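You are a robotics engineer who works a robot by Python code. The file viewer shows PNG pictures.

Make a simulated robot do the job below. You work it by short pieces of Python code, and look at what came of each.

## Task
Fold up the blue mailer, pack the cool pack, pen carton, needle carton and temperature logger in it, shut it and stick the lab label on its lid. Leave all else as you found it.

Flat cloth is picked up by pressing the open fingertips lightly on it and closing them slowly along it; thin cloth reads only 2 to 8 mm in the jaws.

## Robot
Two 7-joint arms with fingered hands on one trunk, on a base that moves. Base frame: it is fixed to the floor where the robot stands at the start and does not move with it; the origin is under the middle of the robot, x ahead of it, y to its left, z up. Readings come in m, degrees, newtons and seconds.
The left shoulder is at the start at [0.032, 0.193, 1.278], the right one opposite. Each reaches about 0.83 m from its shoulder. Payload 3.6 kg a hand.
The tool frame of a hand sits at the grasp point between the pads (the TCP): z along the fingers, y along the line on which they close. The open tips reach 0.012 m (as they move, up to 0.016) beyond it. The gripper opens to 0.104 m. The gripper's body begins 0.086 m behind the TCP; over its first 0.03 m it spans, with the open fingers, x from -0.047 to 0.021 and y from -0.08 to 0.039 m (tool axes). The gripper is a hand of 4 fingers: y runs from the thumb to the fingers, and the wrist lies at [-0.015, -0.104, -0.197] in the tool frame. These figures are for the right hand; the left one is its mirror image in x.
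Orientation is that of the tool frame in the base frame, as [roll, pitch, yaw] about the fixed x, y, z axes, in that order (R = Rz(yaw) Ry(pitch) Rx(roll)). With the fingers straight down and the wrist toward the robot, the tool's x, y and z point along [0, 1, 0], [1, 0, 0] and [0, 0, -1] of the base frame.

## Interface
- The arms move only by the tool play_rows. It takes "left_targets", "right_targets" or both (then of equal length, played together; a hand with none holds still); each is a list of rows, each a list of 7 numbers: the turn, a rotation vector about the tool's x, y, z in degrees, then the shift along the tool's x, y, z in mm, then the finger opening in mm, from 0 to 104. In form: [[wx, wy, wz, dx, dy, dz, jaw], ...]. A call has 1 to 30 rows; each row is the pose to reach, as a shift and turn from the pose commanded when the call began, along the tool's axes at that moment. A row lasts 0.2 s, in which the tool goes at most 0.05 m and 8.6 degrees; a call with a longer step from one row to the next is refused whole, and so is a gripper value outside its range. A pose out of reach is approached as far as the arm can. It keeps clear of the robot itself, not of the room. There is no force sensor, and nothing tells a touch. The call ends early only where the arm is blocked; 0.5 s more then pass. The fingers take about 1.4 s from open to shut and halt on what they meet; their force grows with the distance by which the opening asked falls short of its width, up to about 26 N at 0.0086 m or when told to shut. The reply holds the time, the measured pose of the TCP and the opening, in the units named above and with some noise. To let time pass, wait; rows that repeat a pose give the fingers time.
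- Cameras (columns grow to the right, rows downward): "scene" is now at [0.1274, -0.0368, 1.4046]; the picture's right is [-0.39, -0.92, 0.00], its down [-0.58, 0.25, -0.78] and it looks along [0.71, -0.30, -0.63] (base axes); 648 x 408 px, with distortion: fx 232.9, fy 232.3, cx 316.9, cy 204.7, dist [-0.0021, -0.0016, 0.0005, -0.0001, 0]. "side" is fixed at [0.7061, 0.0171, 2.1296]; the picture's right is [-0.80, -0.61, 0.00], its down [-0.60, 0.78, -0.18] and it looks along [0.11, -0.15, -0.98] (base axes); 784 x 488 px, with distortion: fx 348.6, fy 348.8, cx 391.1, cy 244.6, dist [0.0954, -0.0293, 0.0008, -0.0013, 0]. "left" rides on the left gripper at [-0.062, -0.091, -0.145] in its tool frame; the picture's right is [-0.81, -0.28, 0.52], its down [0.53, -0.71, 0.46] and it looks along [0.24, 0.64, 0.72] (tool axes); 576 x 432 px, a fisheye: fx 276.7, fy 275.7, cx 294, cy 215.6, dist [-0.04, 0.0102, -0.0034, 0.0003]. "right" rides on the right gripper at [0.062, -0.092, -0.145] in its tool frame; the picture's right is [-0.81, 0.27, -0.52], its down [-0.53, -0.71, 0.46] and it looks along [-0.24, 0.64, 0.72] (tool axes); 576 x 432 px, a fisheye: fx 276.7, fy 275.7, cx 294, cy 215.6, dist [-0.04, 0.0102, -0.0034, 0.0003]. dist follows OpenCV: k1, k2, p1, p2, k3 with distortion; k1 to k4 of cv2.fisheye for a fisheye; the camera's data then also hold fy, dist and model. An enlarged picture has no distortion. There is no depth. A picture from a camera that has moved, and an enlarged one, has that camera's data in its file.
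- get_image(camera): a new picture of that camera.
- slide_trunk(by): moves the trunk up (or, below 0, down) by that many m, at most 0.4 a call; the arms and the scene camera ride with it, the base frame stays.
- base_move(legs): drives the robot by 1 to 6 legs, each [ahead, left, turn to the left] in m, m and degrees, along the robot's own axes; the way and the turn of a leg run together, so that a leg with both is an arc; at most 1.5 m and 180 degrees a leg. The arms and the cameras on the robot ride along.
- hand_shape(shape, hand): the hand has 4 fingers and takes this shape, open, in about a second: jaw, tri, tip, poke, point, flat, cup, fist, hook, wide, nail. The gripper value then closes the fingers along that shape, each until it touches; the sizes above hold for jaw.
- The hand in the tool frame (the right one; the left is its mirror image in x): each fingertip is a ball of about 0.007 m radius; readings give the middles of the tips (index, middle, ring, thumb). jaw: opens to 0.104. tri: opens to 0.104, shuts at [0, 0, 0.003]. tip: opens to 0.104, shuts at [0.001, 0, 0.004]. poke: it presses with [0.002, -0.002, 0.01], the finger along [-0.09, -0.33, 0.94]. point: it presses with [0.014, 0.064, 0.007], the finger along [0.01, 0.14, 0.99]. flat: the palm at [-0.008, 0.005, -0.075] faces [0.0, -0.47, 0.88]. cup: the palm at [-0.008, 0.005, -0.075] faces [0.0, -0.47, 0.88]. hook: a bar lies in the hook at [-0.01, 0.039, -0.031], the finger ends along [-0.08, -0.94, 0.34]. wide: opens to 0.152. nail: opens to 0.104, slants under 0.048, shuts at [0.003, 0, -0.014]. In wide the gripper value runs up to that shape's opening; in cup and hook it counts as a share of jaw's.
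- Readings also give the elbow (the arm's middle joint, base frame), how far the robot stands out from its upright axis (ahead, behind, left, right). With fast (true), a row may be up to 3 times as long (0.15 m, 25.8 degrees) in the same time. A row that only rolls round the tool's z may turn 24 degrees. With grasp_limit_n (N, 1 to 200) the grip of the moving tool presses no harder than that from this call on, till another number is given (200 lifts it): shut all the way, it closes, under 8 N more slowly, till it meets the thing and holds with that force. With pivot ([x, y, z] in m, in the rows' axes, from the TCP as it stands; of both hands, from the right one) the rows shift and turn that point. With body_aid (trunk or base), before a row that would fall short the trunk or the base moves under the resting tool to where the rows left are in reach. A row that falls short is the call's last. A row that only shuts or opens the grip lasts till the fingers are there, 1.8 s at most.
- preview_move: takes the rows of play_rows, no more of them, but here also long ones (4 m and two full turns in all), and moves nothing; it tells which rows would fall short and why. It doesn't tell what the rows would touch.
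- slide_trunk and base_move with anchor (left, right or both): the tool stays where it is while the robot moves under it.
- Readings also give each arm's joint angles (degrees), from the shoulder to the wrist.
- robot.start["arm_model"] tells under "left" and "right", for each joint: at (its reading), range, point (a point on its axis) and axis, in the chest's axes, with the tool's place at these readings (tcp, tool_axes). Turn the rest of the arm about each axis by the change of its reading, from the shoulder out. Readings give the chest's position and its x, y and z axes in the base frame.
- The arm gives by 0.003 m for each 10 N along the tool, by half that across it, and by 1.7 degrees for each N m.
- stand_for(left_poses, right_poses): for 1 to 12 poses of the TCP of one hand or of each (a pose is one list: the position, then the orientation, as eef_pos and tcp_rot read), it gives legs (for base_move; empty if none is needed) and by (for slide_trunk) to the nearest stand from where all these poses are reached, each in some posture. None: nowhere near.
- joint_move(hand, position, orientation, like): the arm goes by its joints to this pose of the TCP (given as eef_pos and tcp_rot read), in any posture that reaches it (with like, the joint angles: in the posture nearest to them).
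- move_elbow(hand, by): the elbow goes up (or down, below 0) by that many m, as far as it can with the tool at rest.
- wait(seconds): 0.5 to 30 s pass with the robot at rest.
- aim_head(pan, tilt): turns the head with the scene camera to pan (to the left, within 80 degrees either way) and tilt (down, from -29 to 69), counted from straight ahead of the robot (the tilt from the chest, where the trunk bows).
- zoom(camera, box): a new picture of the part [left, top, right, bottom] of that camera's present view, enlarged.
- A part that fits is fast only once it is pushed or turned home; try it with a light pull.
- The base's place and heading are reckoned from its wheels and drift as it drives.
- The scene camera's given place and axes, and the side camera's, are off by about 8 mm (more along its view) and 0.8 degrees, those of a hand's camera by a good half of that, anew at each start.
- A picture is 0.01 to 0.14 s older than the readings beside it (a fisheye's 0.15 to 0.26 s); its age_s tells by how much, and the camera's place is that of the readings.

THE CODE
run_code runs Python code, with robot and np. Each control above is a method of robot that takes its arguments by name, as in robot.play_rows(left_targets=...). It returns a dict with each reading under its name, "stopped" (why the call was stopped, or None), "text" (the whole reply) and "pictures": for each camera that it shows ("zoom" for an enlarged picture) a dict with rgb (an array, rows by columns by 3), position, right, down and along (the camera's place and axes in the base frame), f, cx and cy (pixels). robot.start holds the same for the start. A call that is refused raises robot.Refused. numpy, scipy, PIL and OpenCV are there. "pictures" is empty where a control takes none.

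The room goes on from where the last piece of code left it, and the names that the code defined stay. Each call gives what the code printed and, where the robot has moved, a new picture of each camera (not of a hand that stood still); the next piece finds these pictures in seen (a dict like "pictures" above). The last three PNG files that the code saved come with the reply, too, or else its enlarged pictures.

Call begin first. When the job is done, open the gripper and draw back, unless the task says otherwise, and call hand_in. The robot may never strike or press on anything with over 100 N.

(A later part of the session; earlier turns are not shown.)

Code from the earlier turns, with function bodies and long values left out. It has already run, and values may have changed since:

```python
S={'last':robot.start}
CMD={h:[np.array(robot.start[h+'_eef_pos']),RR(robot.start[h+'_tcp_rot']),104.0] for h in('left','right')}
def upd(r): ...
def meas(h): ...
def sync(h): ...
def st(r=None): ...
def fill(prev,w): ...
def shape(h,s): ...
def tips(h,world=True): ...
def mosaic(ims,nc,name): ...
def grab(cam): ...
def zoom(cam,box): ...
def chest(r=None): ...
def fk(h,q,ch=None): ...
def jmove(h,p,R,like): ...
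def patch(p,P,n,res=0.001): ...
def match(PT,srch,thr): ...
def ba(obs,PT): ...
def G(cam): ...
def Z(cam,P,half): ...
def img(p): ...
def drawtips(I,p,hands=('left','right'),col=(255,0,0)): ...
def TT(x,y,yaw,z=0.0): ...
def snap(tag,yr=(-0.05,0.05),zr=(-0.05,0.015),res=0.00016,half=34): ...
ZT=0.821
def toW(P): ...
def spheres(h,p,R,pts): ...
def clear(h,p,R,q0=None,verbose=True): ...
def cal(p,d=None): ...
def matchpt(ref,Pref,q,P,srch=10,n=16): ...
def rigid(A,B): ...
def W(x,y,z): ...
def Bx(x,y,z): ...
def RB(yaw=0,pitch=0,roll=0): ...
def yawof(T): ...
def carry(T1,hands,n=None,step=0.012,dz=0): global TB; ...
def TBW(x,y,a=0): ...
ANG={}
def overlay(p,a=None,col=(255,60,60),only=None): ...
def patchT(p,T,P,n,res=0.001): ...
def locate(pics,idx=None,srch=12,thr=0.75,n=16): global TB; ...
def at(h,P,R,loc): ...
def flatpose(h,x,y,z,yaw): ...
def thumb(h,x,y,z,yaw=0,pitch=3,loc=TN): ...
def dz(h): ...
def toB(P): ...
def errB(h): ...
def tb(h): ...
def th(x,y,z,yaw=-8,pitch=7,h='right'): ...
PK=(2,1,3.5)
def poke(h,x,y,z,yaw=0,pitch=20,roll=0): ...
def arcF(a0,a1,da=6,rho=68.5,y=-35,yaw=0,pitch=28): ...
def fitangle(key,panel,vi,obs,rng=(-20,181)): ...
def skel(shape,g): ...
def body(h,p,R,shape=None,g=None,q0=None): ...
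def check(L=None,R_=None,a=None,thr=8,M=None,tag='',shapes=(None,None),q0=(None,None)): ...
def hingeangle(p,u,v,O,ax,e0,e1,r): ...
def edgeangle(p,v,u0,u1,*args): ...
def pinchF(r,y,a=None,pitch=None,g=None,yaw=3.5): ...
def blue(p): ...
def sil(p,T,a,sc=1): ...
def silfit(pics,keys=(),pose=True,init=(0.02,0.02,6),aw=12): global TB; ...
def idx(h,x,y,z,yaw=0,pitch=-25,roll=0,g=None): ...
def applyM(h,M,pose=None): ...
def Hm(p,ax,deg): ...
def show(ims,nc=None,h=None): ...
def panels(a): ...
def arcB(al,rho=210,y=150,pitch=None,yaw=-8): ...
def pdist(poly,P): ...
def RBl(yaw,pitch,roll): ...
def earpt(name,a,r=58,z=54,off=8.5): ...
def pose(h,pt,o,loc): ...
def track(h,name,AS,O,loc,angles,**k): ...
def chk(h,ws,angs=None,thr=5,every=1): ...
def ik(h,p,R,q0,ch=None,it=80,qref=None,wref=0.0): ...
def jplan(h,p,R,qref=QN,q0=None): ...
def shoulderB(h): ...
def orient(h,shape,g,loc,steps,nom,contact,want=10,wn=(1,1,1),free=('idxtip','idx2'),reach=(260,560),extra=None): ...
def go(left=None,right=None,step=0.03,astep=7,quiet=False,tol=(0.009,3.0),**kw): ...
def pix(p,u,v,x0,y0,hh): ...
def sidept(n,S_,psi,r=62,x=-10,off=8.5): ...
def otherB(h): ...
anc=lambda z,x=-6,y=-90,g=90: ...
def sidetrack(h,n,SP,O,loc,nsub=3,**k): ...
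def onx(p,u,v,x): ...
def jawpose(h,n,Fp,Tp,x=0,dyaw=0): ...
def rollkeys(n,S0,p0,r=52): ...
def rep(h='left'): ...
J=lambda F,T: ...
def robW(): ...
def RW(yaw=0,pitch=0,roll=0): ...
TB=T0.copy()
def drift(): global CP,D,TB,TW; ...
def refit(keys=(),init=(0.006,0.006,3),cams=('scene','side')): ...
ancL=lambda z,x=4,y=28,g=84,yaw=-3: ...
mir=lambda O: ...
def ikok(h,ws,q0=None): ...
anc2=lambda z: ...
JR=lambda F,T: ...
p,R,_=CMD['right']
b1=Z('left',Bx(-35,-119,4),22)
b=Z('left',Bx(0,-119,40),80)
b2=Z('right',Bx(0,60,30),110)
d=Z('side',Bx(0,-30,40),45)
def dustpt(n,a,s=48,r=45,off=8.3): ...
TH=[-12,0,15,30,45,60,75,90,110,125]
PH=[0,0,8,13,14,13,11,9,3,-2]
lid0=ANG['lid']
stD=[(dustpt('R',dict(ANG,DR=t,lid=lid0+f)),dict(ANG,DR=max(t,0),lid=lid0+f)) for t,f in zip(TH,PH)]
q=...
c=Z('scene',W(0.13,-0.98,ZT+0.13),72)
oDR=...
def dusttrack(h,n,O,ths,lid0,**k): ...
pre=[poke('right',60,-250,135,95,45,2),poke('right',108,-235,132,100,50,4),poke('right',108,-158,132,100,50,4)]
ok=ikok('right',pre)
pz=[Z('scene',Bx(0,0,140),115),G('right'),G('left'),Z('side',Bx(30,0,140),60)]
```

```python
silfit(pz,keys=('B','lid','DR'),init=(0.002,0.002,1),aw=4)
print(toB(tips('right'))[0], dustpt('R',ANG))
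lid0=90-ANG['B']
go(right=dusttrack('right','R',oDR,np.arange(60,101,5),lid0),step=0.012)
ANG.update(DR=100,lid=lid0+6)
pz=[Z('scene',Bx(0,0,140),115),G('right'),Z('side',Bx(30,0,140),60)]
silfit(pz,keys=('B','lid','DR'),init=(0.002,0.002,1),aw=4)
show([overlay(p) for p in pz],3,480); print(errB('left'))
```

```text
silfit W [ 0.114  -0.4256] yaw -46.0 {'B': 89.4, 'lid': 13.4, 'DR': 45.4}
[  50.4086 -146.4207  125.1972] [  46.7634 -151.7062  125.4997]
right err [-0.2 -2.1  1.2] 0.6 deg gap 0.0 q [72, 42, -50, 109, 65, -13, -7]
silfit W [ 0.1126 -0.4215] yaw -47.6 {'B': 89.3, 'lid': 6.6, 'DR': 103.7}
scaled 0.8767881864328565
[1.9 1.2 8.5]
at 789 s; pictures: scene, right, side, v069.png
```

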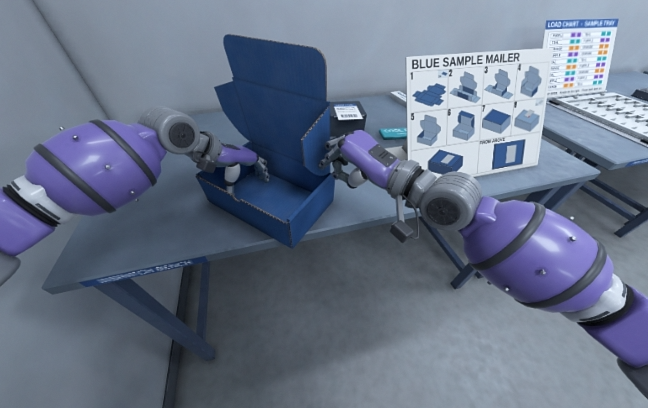

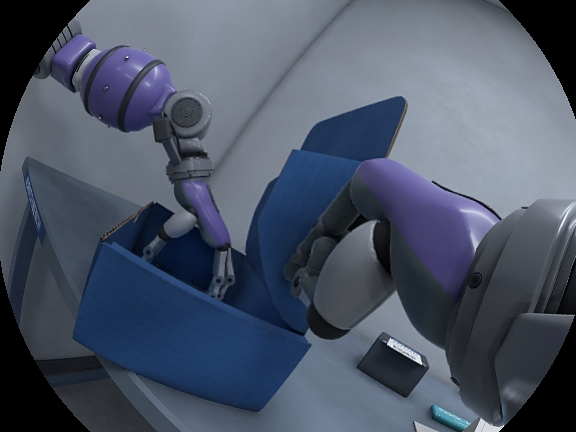

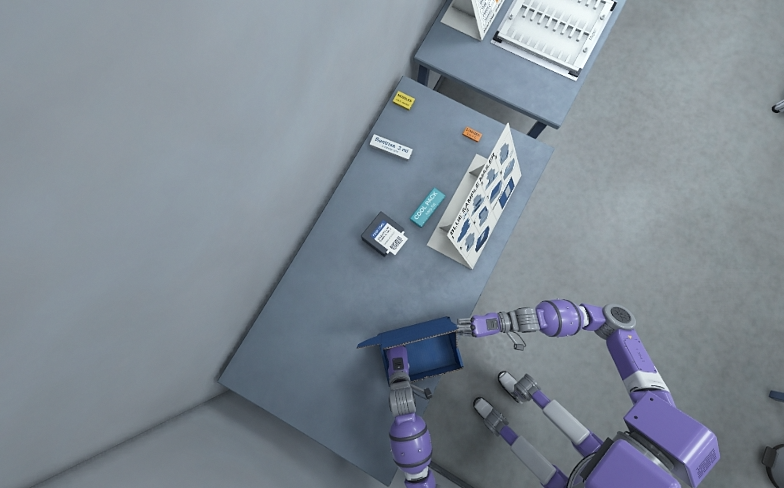

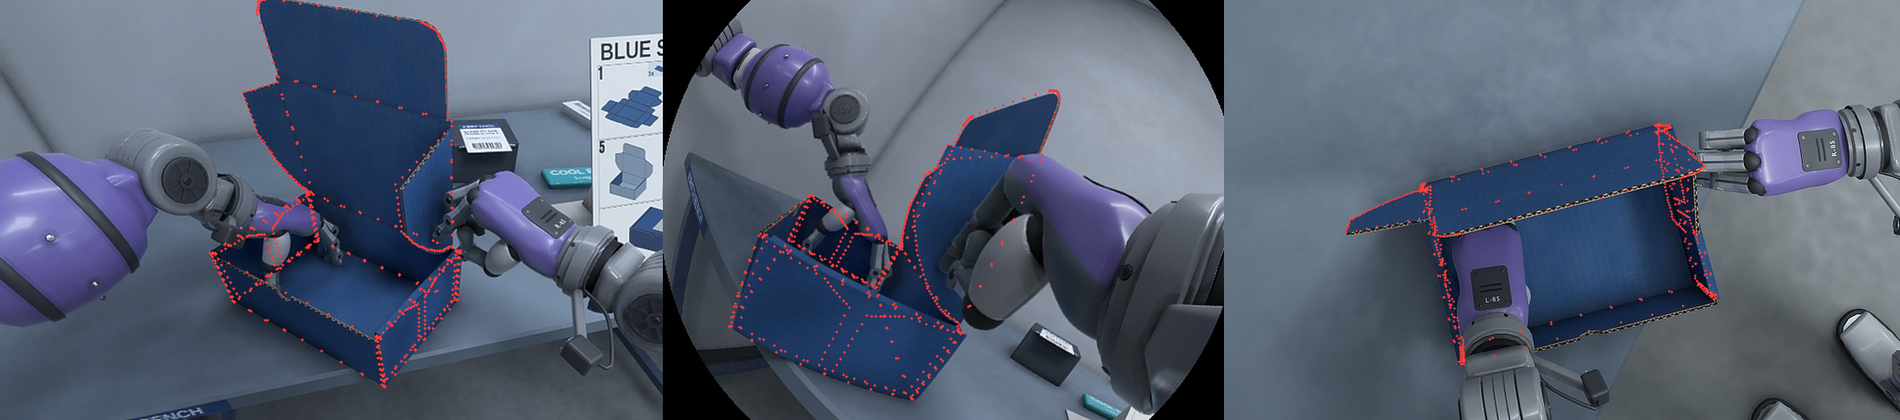

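```python
lid0=90-ANG['B']
go(right=dusttrack('right','R',oDR,np.r_[np.arange(103,125,4),127],lid0),step=0.012)
ANG.update(DR=125,lid=lid0+2)
pz=[Z('scene',Bx(0,0,140),115),G('right'),Z('side',Bx(30,0,140),60)]
silfit(pz,keys=('B','lid','DR'),init=(0.002,0.002,1),aw=4)
ov=[overlay(p) for p in pz]
go(right=dusttrack('right','R',oDR,np.arange(120,79,-8),lid0)+[poke('right',35,-165,128,85,50,2),poke('right',20,-215,135,85,45,2)],step=0.012)
ANG.update(DR=85)
pz=[Z('scene',Bx(0,0,140),115),G('right'),Z('side',Bx(30,0,140),60)]
silfit(pz,keys=('B','lid','DR'),init=(0.002,0.002,1),aw=5)
show(ov+[overlay(p) for p in pz],3,480); print(errB('left'))
```

```text
right err [ 0.3 -1.6  0.1] 0.3 deg gap 0.0 q [59, 25, -33, 112, 35, -27, 3]
silfit W [ 0.1144 -0.4227] yaw -47.2 {'B': 89.6, 'lid': 2.9, 'DR': 114.5}
right err [ 1.3 -0.1  1.3] 0.3 deg gap 0.0 q [74, 63, -52, 119, 108, -16, -37]
silfit W [ 0.1142 -0.4237] yaw -46.9 {'B': 90.3, 'lid': 3.4, 'DR': 82.6}
scaled 0.8767881864328565
[2.2 1.6 8.4]
at 794 s; pictures: scene, right, side, v070.png
```

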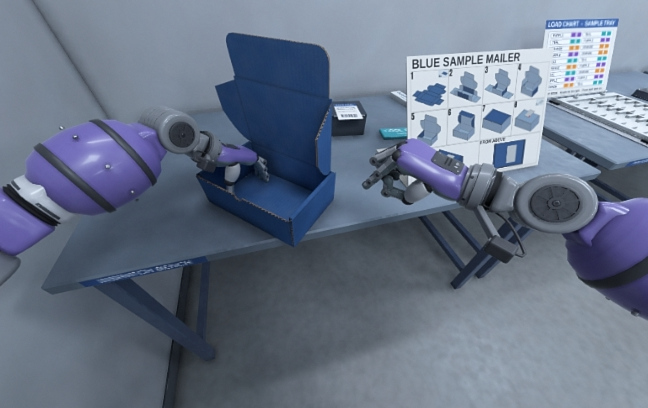

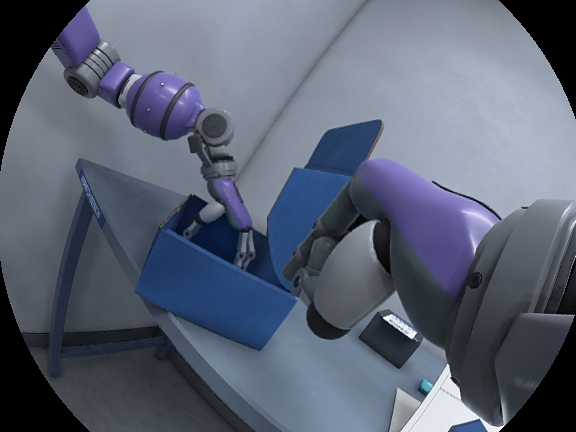

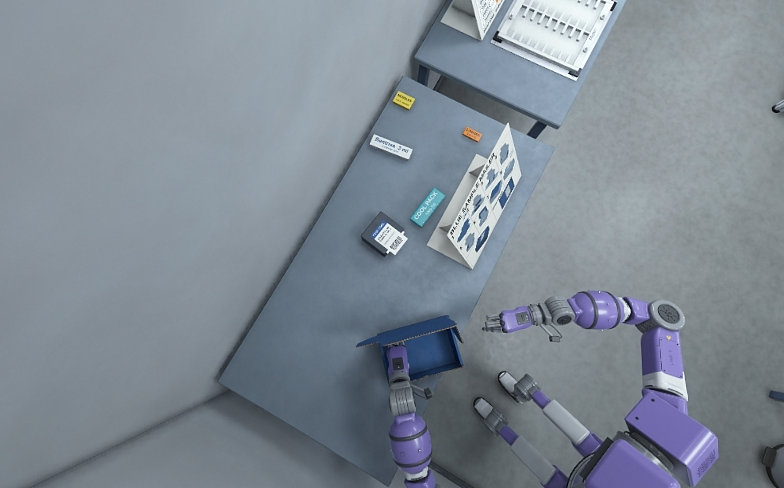

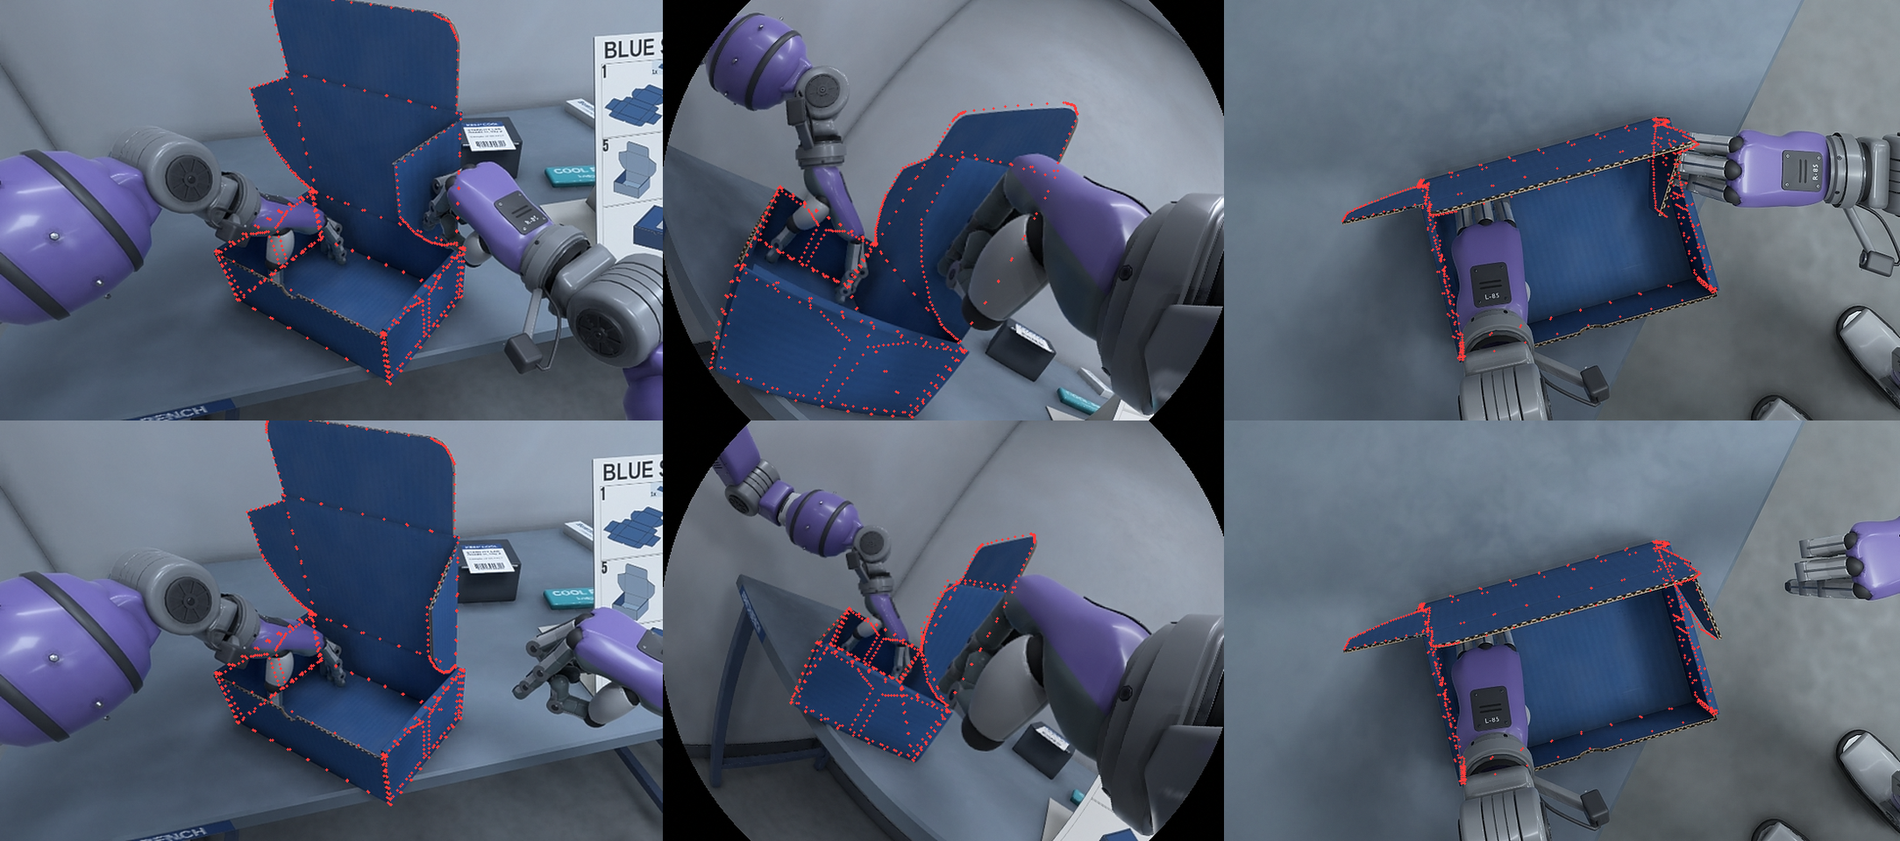

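```python
lid0=90-ANG['B']
oDR[-1]=(66,55,-4); oDR[-2]=(73,53,-2)
q=(None,None)
for t,w in zip((110,125,138),dusttrack('right','R',oDR,(110,125,138),lid0)): q=check(None,w,dict(ANG,DR=t-5,lid=lid0),thr=7,q0=q,tag=t)
go(right=[poke('right',35,-150,128,83,51,2)]+dusttrack('right','R',oDR,np.r_[np.arange(80,135,6),138],lid0),step=0.012)
ANG.update(DR=130); pz=[Z('scene',Bx(0,0,140),115),Z('side',Bx(30,0,140),60)]
silfit(pz,keys=('lid','DR'),init=(0.002,0.002,1),aw=4); ov=[overlay(p) for p in pz]
go(right=dusttrack('right','R',oDR,np.arange(130,79,-8),lid0)+[poke('right',35,-165,128,85,50,2),poke('right',20,-215,135,85,45,2)],step=0.012)
ANG.update(DR=90)
pz=[Z('scene',Bx(0,0,140),115),Z('side',Bx(30,0,140),60)]
silfit(pz,keys=('B','lid','DR'),init=(0.002,0.002,1),aw=5)
show(ov+[overlay(p) for p in pz],2,540); print(errB('left'))
```

```text
110 R q=[106, 47, -96, 114, 142, 29, -67] |DR:idxtip -2,idx2 -1
125 R q=[107, 43, -98, 116, 147, 43, -73] |DR:idxtip -3,idx2 -2,idx1 7
138 R q=[107, 41, -98, 113, 147, 43, -73] |DR:idxtip -4,idx2 -2,ring1 5
right err [-1.4 -1.4  0.9] 0.2 deg gap 0.0 q [54, 16, -28, 113, 19, -32, 6]
silfit W [ 0.1158 -0.4234] yaw -46.6 {'lid': -0.2, 'DR': 130.9}
right err [ 1.5 -0.5 -0.2] 0.5 deg gap 0.0 q [74, 62, -50, 117, 113, -18, -42]
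silfit W [ 0.1157 -0.4241] yaw -46.3 {'B': 90.9, 'lid': 1.9, 'DR': 90.1}
[1.7 1.1 9.2]
at 802 s; pictures: scene, right, side, v071.png
```

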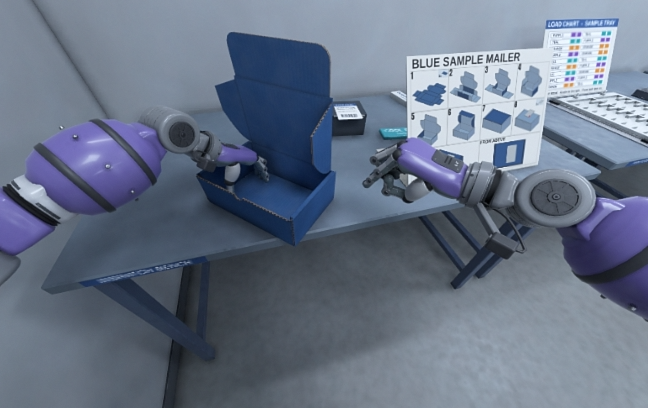

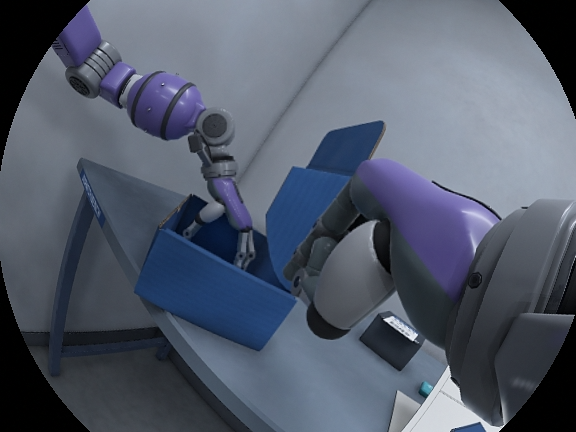

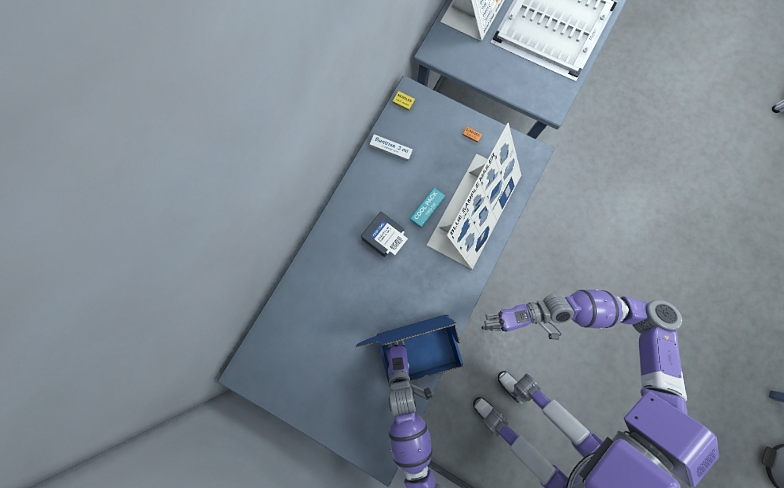

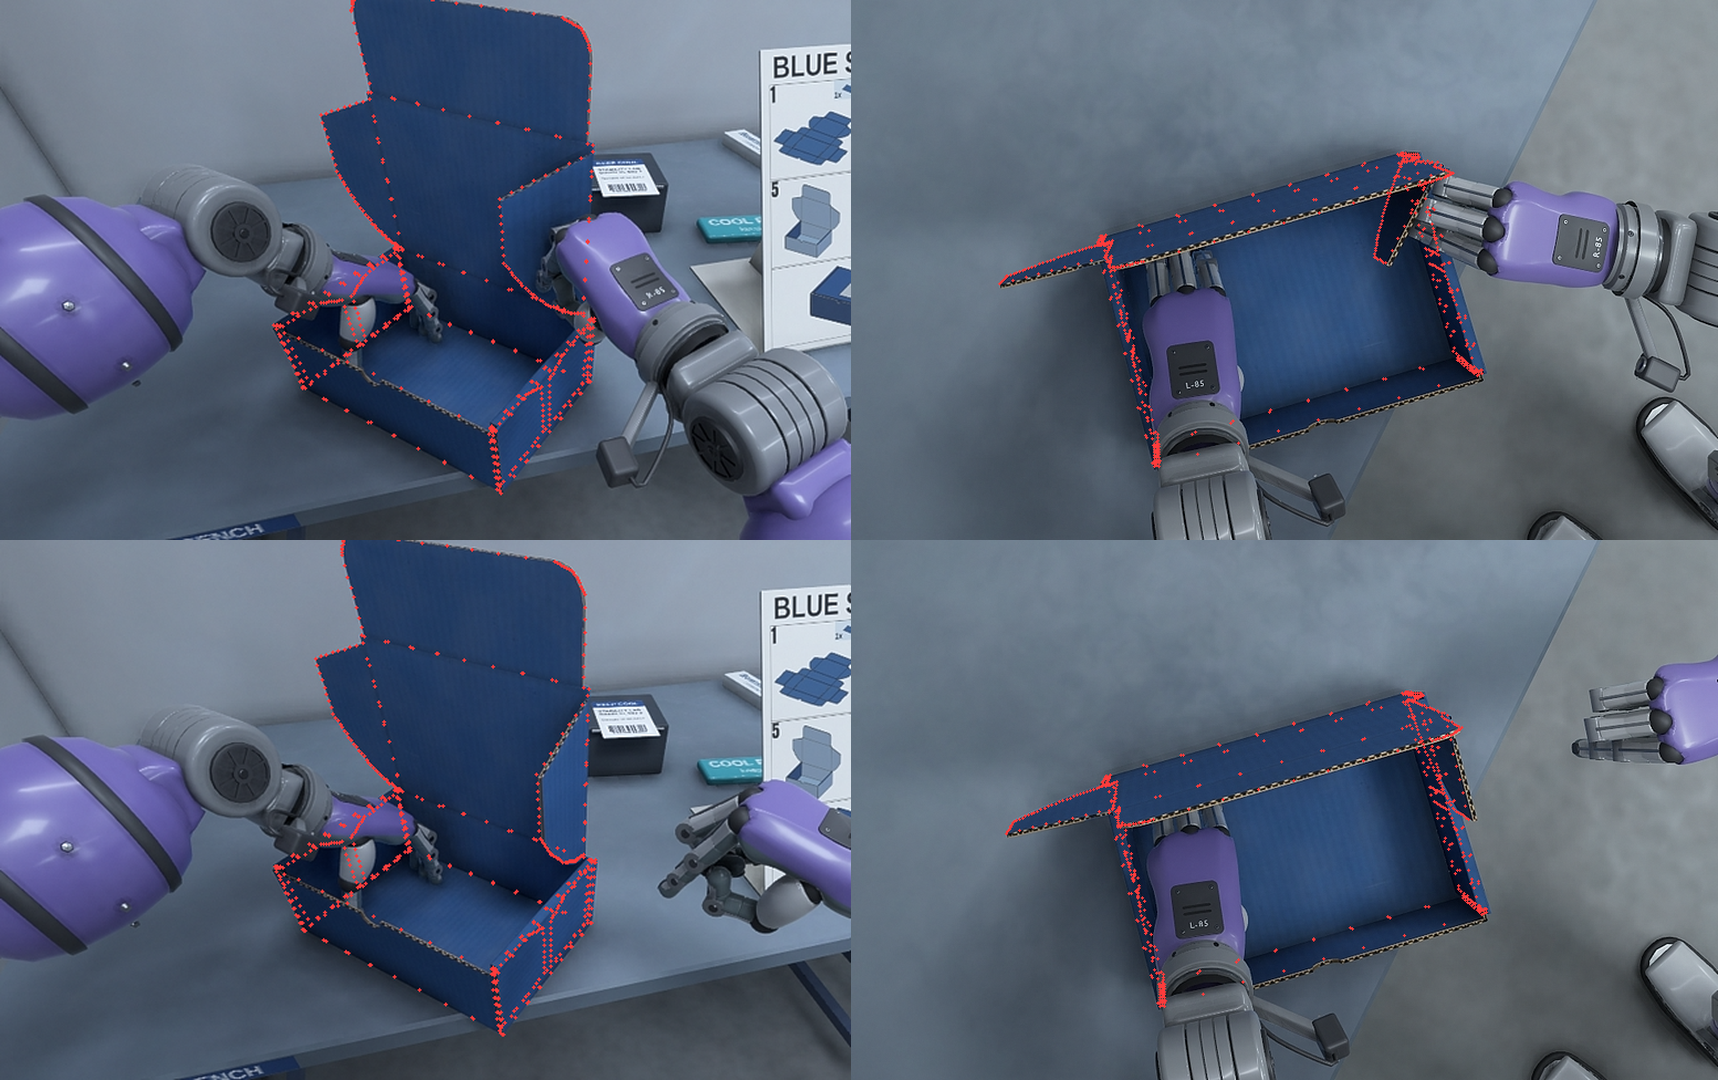

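```python
go(right=[poke('right',0,-270,150,80,30,0)]); shape('right','jaw'); go(right=[(None,None,45)],quiet=True)
go(left=[anc2(30)],step=0.01); go(left=[(Bx(-15,55,125),RB(-5,3),45)],step=0.02)
ANG['F']=88
ws=[pinchF(125,45,g=40,yaw=-8,pitch=6),pinchF(58,45,g=40,yaw=-8)]
chk('left',ws,thr=6)
go(left=ws,step=0.02)
go(left=[(None,None,0)],grasp_limit_n=22); upd(robot.wait(seconds=0.5)); refit(cams=('scene','side','right'))
carry(TBW(0.15,-0.42,-22),['left']); refit(cams=('scene','side','right'))
show([overlay(G('scene')),overlay(G('right'))],2,590)
```

```text
right err [ 1.9 -0.4  0.7] 0.1 deg gap 0.0 q [90, 75, -61, 130, 82, -27, 2]
left err [ 0.5  1.3 -0.2] 0.3 deg gap 0.0885 q [94, 44, -59, 82, 74, -61, -8]
left err [ 1.8 -0.8 -0.5] 0.4 deg gap 0.0487 q [101, 48, -56, 93, 72, -69, 6]
0 L q=[94, 62, -52, 110, 77, -63, 7]
1 L q=[89, 60, -56, 107, 72, -60, 6]
left err [ 1.1  0.6 -1.2] 0.2 deg gap 0.04 q [89, 60, -56, 107, 72, -60, 6]
left err [ 1.1  0.5 -0.8] 0.1 deg gap 0.0 q [89, 60, -56, 107, 72, -60, 6]
silfit W [ 0.119  -0.4218] yaw -43.4 {}
left err [0.2 1.  0.7] 0.3 deg gap 0.0 q [88, 56, -57, 113, 52, -70, 38]
silfit W [ 0.1474 -0.4211] yaw -24.2 {}
at 815 s; pictures: scene, right, left, side, v072.png
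```

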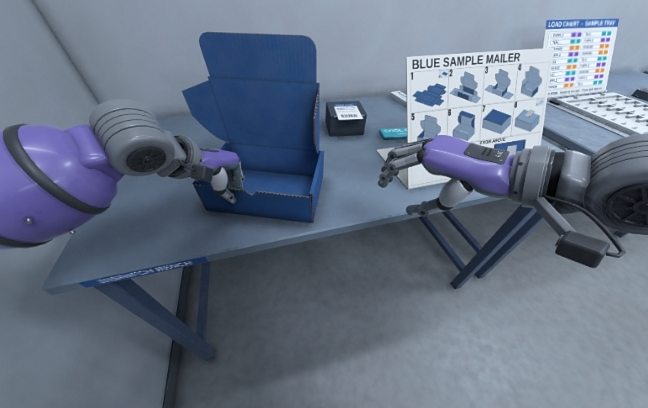

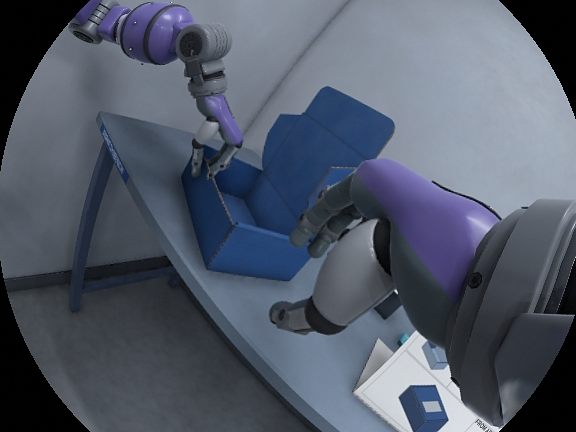

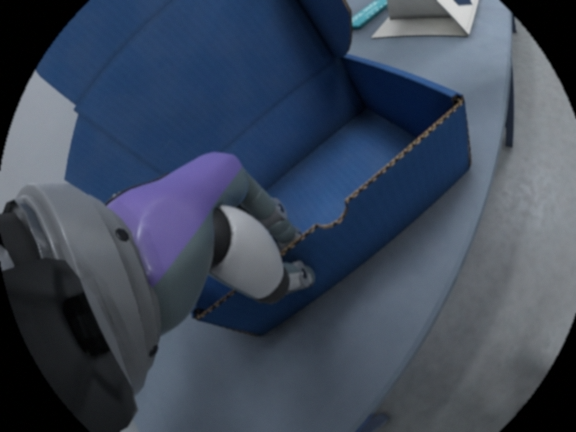

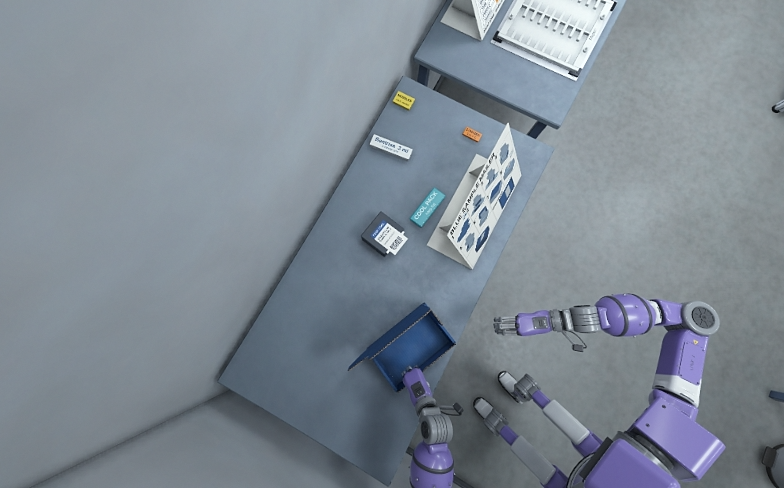

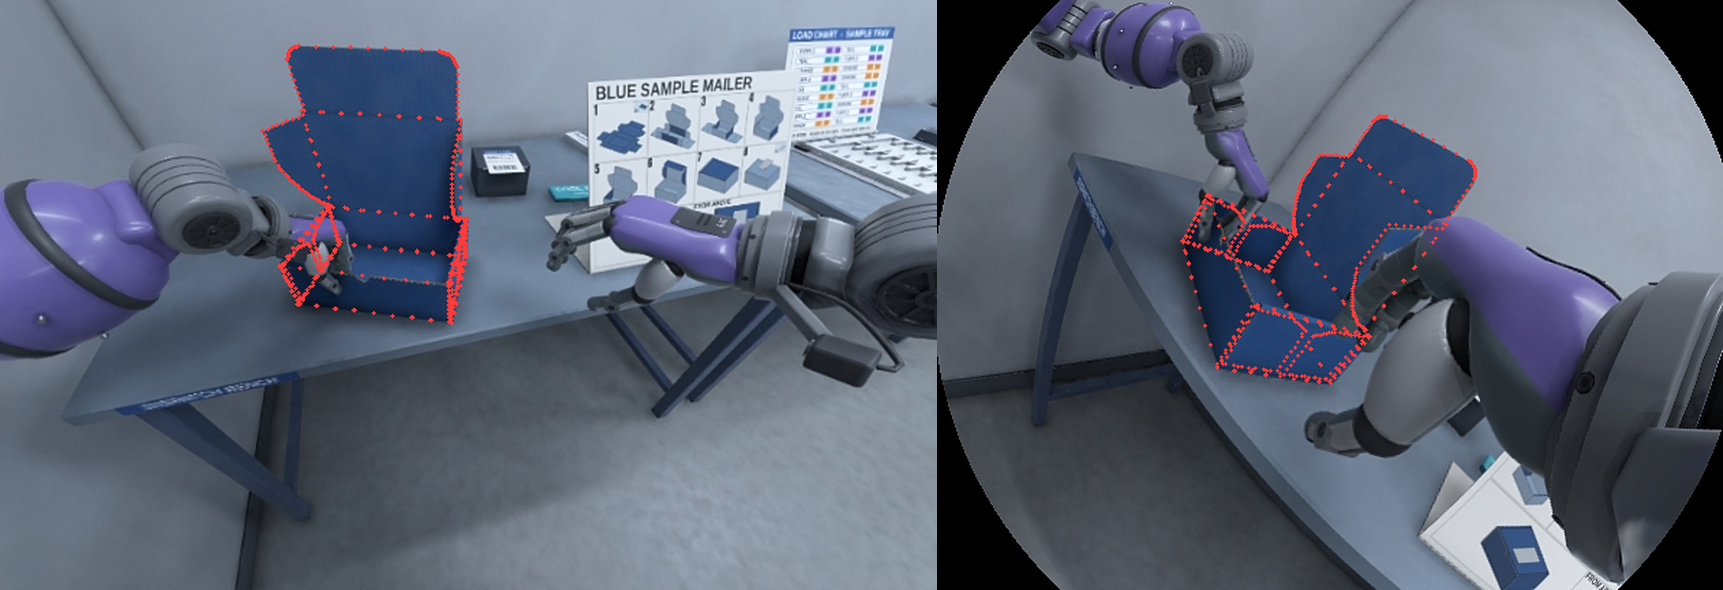

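```python
carry(TBW(0.165,-0.43,2),['left']); refit(cams=('scene','side'))
def base_pose():
    L=S['last']; c=np.array(L['chest position']); ax=np.array(L['chest axes']); hd=np.arctan2(-ax[1][0],ax[1][1])
    return c,hd
print([l for l in S['last']['text'].split('\n') if 'base' in l.lower()][:4])
wr=[(W(-0.16,-0.74,ZT+0.12),RW(10,15),45),(W(-0.27,-0.86,ZT+0.08),RW(-5,10),45)]
chk('right',wr,thr=10); ok=ikok('right',wr); print(ok); assert ok
go(right=wr)
st(); print(robW()[:2])
```

```text
left err [-0.5  0.3 -0.4] 0.1 deg gap 0.0 q [91, 42, -61, 114, 34, -94, 69]
silfit W [ 0.1641 -0.4291] yaw 1.3 {}
[]
0 R q=[88, 97, -61, 136, 73, -33, 21]
1 R q=[80, 120, -73, 129, 97, -15, -5]
True
right err [ 1.8 -0.6  0.8] 0.4 deg gap 0.0445 q [85, 119, -76, 128, 98, -18, -6]
t 820.7 stopped None
  left [0.5145, 0.0896, 0.8801] [177.9, 0.1, 92.4] gap 0.0 jaw q [91.1, 41.6, -60.6, 114.4, 34.4, -93.8, 69.3] elb [0.2978, 0.3624, 1.0007]
  right [0.244, -0.4319, 0.9018] [170.0, -0.4, 94.2] gap 0.0445 jaw q [85.3, 118.7, -76.1, 128.3, 97.5, -18.3, -6.4] elb [-0.1519, -0.4383, 1.1959]
(array([-0.438, -0.374,  1.128]), np.float64(-18.3))
at 821 s; pictures: scene, right, left, side
```

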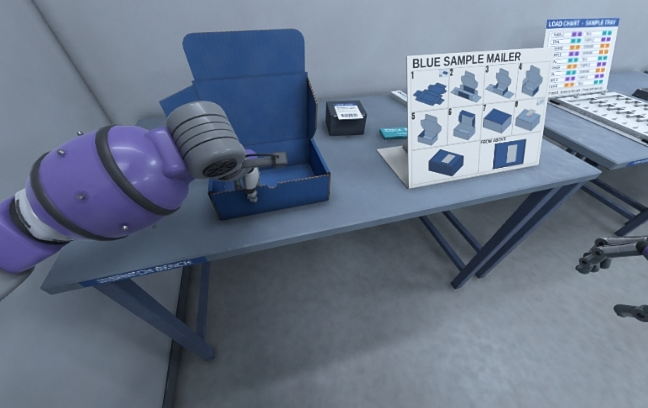

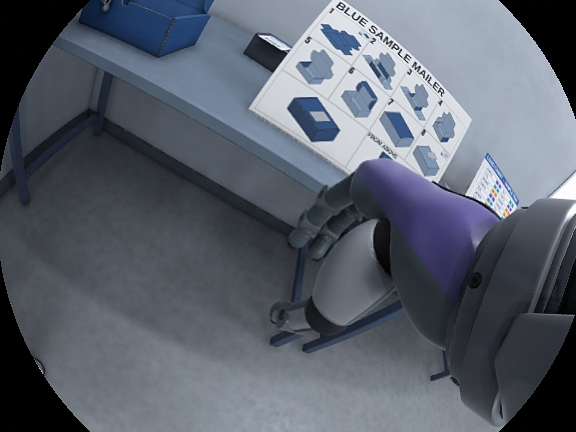

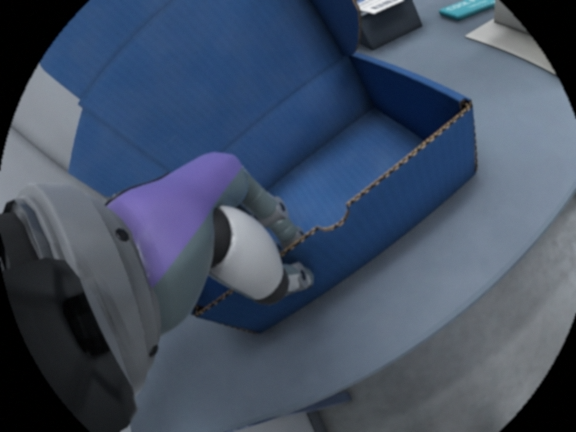

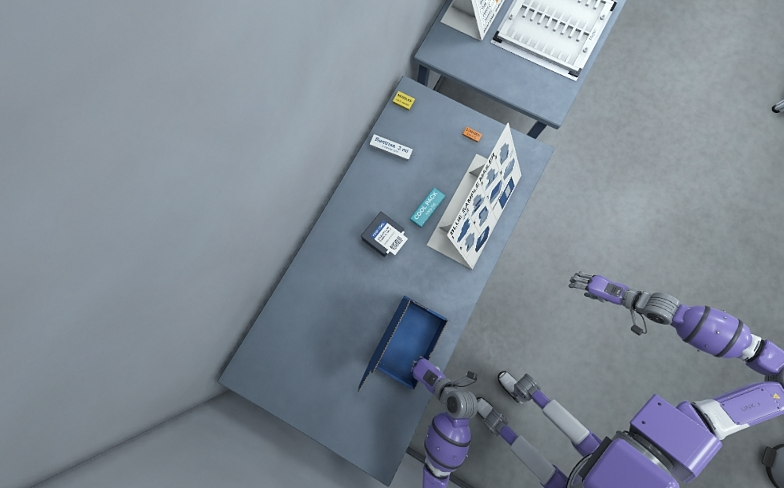

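```python
wr=[(W(-0.28,-0.85,ZT+0.15),RW(-8,20),45)]
chk('right',wr,thr=10); go(right=wr)
r=upd(robot.move_elbow(hand='right',by=-0.2)); print(r['stopped'],r['right_joint angles']); sync('right')
r=upd(robot.base_move(legs=[[0.06,-0.12,0],[0,0,30]],anchor='left')); print(r['stopped'])
sync('left'); sync('right'); st(); print(robW()[:2],toW(meas('right')[0]))
upd(robot.aim_head(pan=-2,tilt=45))
silfit([Z('scene',Bx(0,0,140),130),G('left')],keys=('B','lid'),init=(0.004,0.004,1.5),aw=3); drift()
show([overlay(G('scene')),overlay(G('side'))],2,590)
```

```text
0 R q=[96, 130, -77, 136, 107, -16, -12]
right err [ 2.5 -1.9 -0.6] 0.2 deg gap 0.0445 q [95, 129, -76, 135, 107, -16, -12]
None [160.1, 130.8, -107.3, 135.0, 85.6, -59.5, -4.5]
None
t 831.6 stopped None
  left [0.5139, 0.0944, 0.8792] [177.9, -0.2, 93.1] gap 0.0 jaw q [95.9, 22.3, -66.0, 102.3, 38.0, -82.8, 50.7] elb [0.2041, 0.3023, 0.9967]
  right [0.4628, -0.3387, 0.9697] [160.2, 0.1, 121.5] gap 0.0445 jaw q [160.0, 130.7, -107.0, 135.0, 85.7, -59.6, -4.4] elb [0.0844, -0.5284, 0.9952]
(array([-0.418, -0.471,  1.129]), np.float64(12.2)) [[-0.0374 -0.803   0.9697]]
silfit W [ 0.1656 -0.4187] yaw 4.0 {'B': 90.9, 'lid': 3.4}
silfit W [ 0.1648 -0.4266] yaw 3.3 {}
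drift at box [-0.0005  0.0079] 0.76 deg
at 833 s; pictures: scene, right, left, side, v073.png
```

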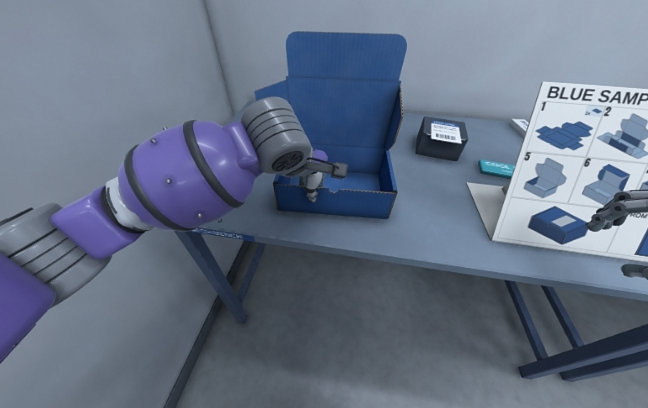

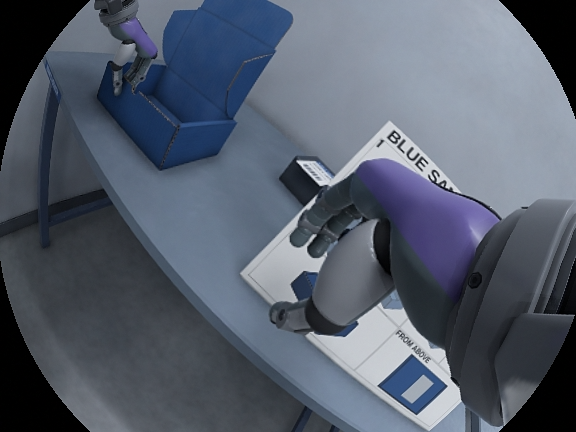

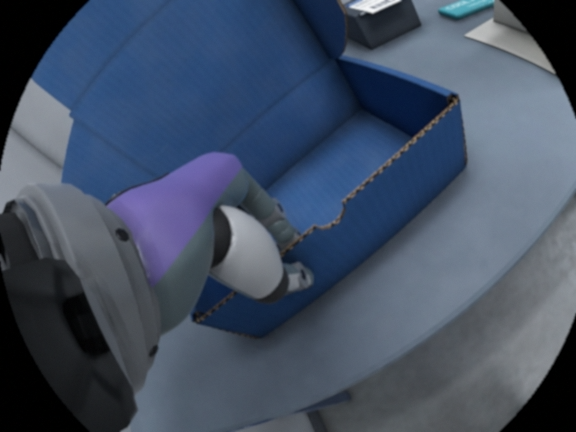

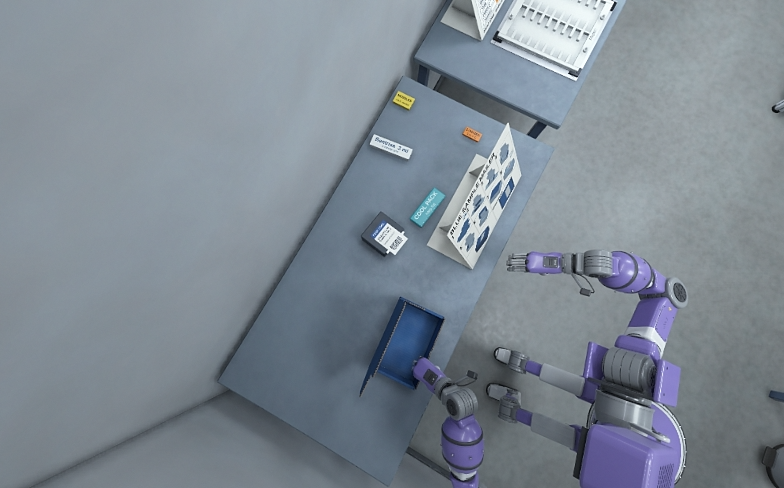

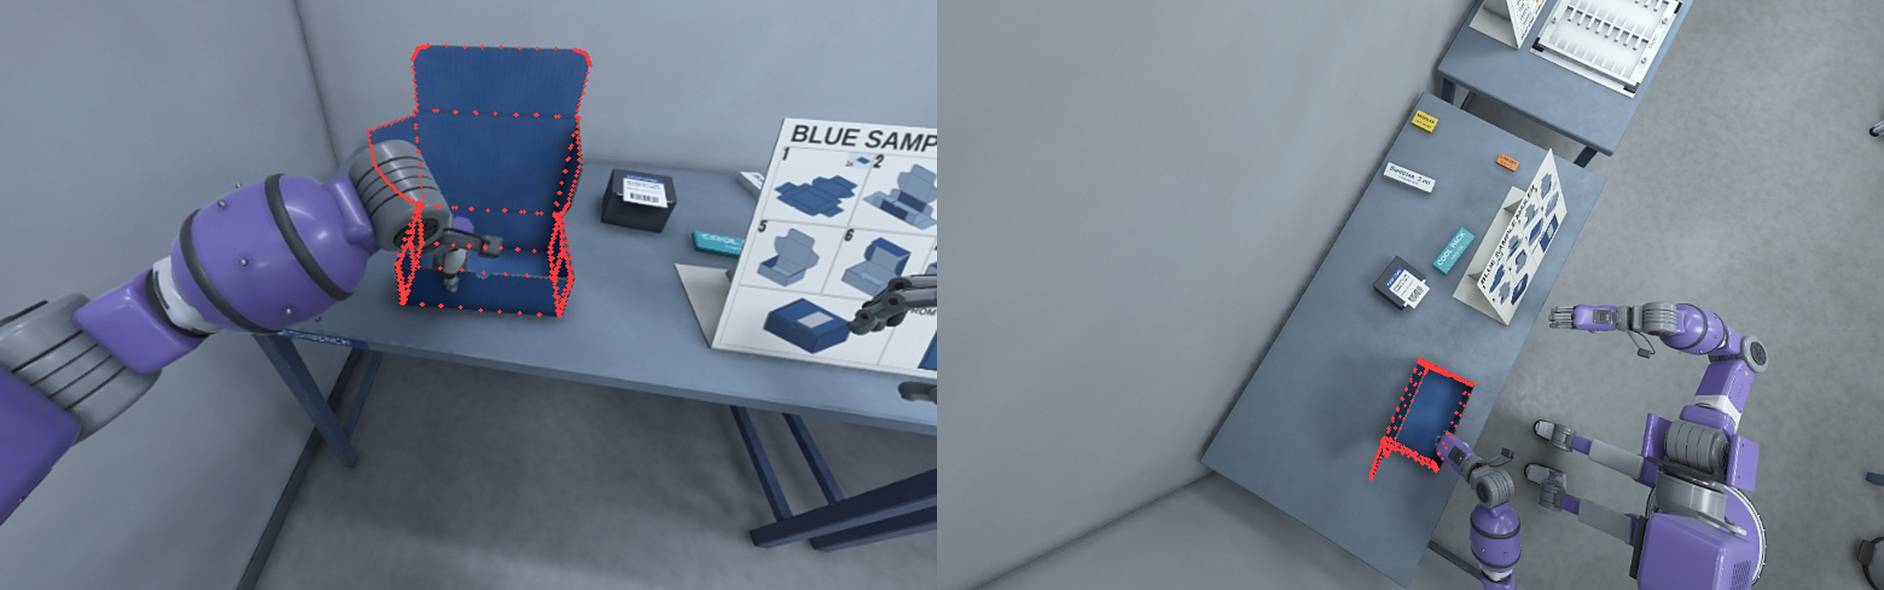

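```python
T1=TBW(0.155,-0.435,41); M=T1@np.linalg.inv(TB)
w=(M[:3,:3]@CMD['left'][0]+M[:3,3],M[:3,:3]@CMD['left'][1],None); print(ikok('left',[w])); clear('left',w[0],w[1])
carry(T1,['left']); refit(cams=('scene','side','right'))
go(left=[(None,None,40)]); p,R,_=CMD['left']; go(left=[(p+[0,0,0.06],None,None)],step=0.02)
silfit([Z('scene',Bx(0,0,140),130),G('left'),G('right')],keys=('B','lid'),init=(0.004,0.004,2),aw=3)
q1=jplan('right',W(0.0,-0.70,ZT+0.15),RW(35,10),qref=[75,45,-40,120,50,-70,20])
show([overlay(G('scene')),overlay(G('side'))],2,590)
```

```text
True
left ik e 0.000 0.0 q [96, 0, -70, 90, 22, -111, 86] {'card': 0.227, 'lwall': 0.305, 'bwall': 0.586, 'other': 0.213}
left err [-1.5  1.3  0.4] 0.2 deg gap 0.0 q [102, 2, -76, 91, 29, -109, 92]
silfit W [ 0.1567 -0.4406] yaw 36.9 {}
left err [-0.6  2.2  0.3] 0.2 deg gap 0.0398 q [102, 2, -76, 91, 29, -109, 92]
left err [0.6 1.9 1.4] 0.2 deg gap 0.0397 q [115, 2, -80, 92, 44, -109, 97]
silfit W [ 0.156  -0.4401] yaw 37.6 {'B': 90.6, 'lid': 4.1}
target q [ 87. 104. -53. 133.  88. -41.  13.] 0.00030422327992687785
0.00 tcp W [-0.043 -0.809  0.971] lwall 0.796 card 0.188
0.17 tcp W [-0.042 -0.82   0.982] lwall 0.800 card 0.190
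0.33 tcp W [-0.034 -0.816  0.991] lwall 0.803 card 0.186
0.50 tcp W [-0.023 -0.8    0.995] lwall 0.805 card 0.176
0.67 tcp W [-0.012 -0.773  0.993] lwall 0.806 card 0.162
0.83 tcp W [-0.004 -0.739  0.984] lwall 0.806 card 0.150
1.00 tcp W [ 0.    -0.7    0.971] lwall 0.793 card 0.145
at 839 s; pictures: scene, left, side, v074.png
```

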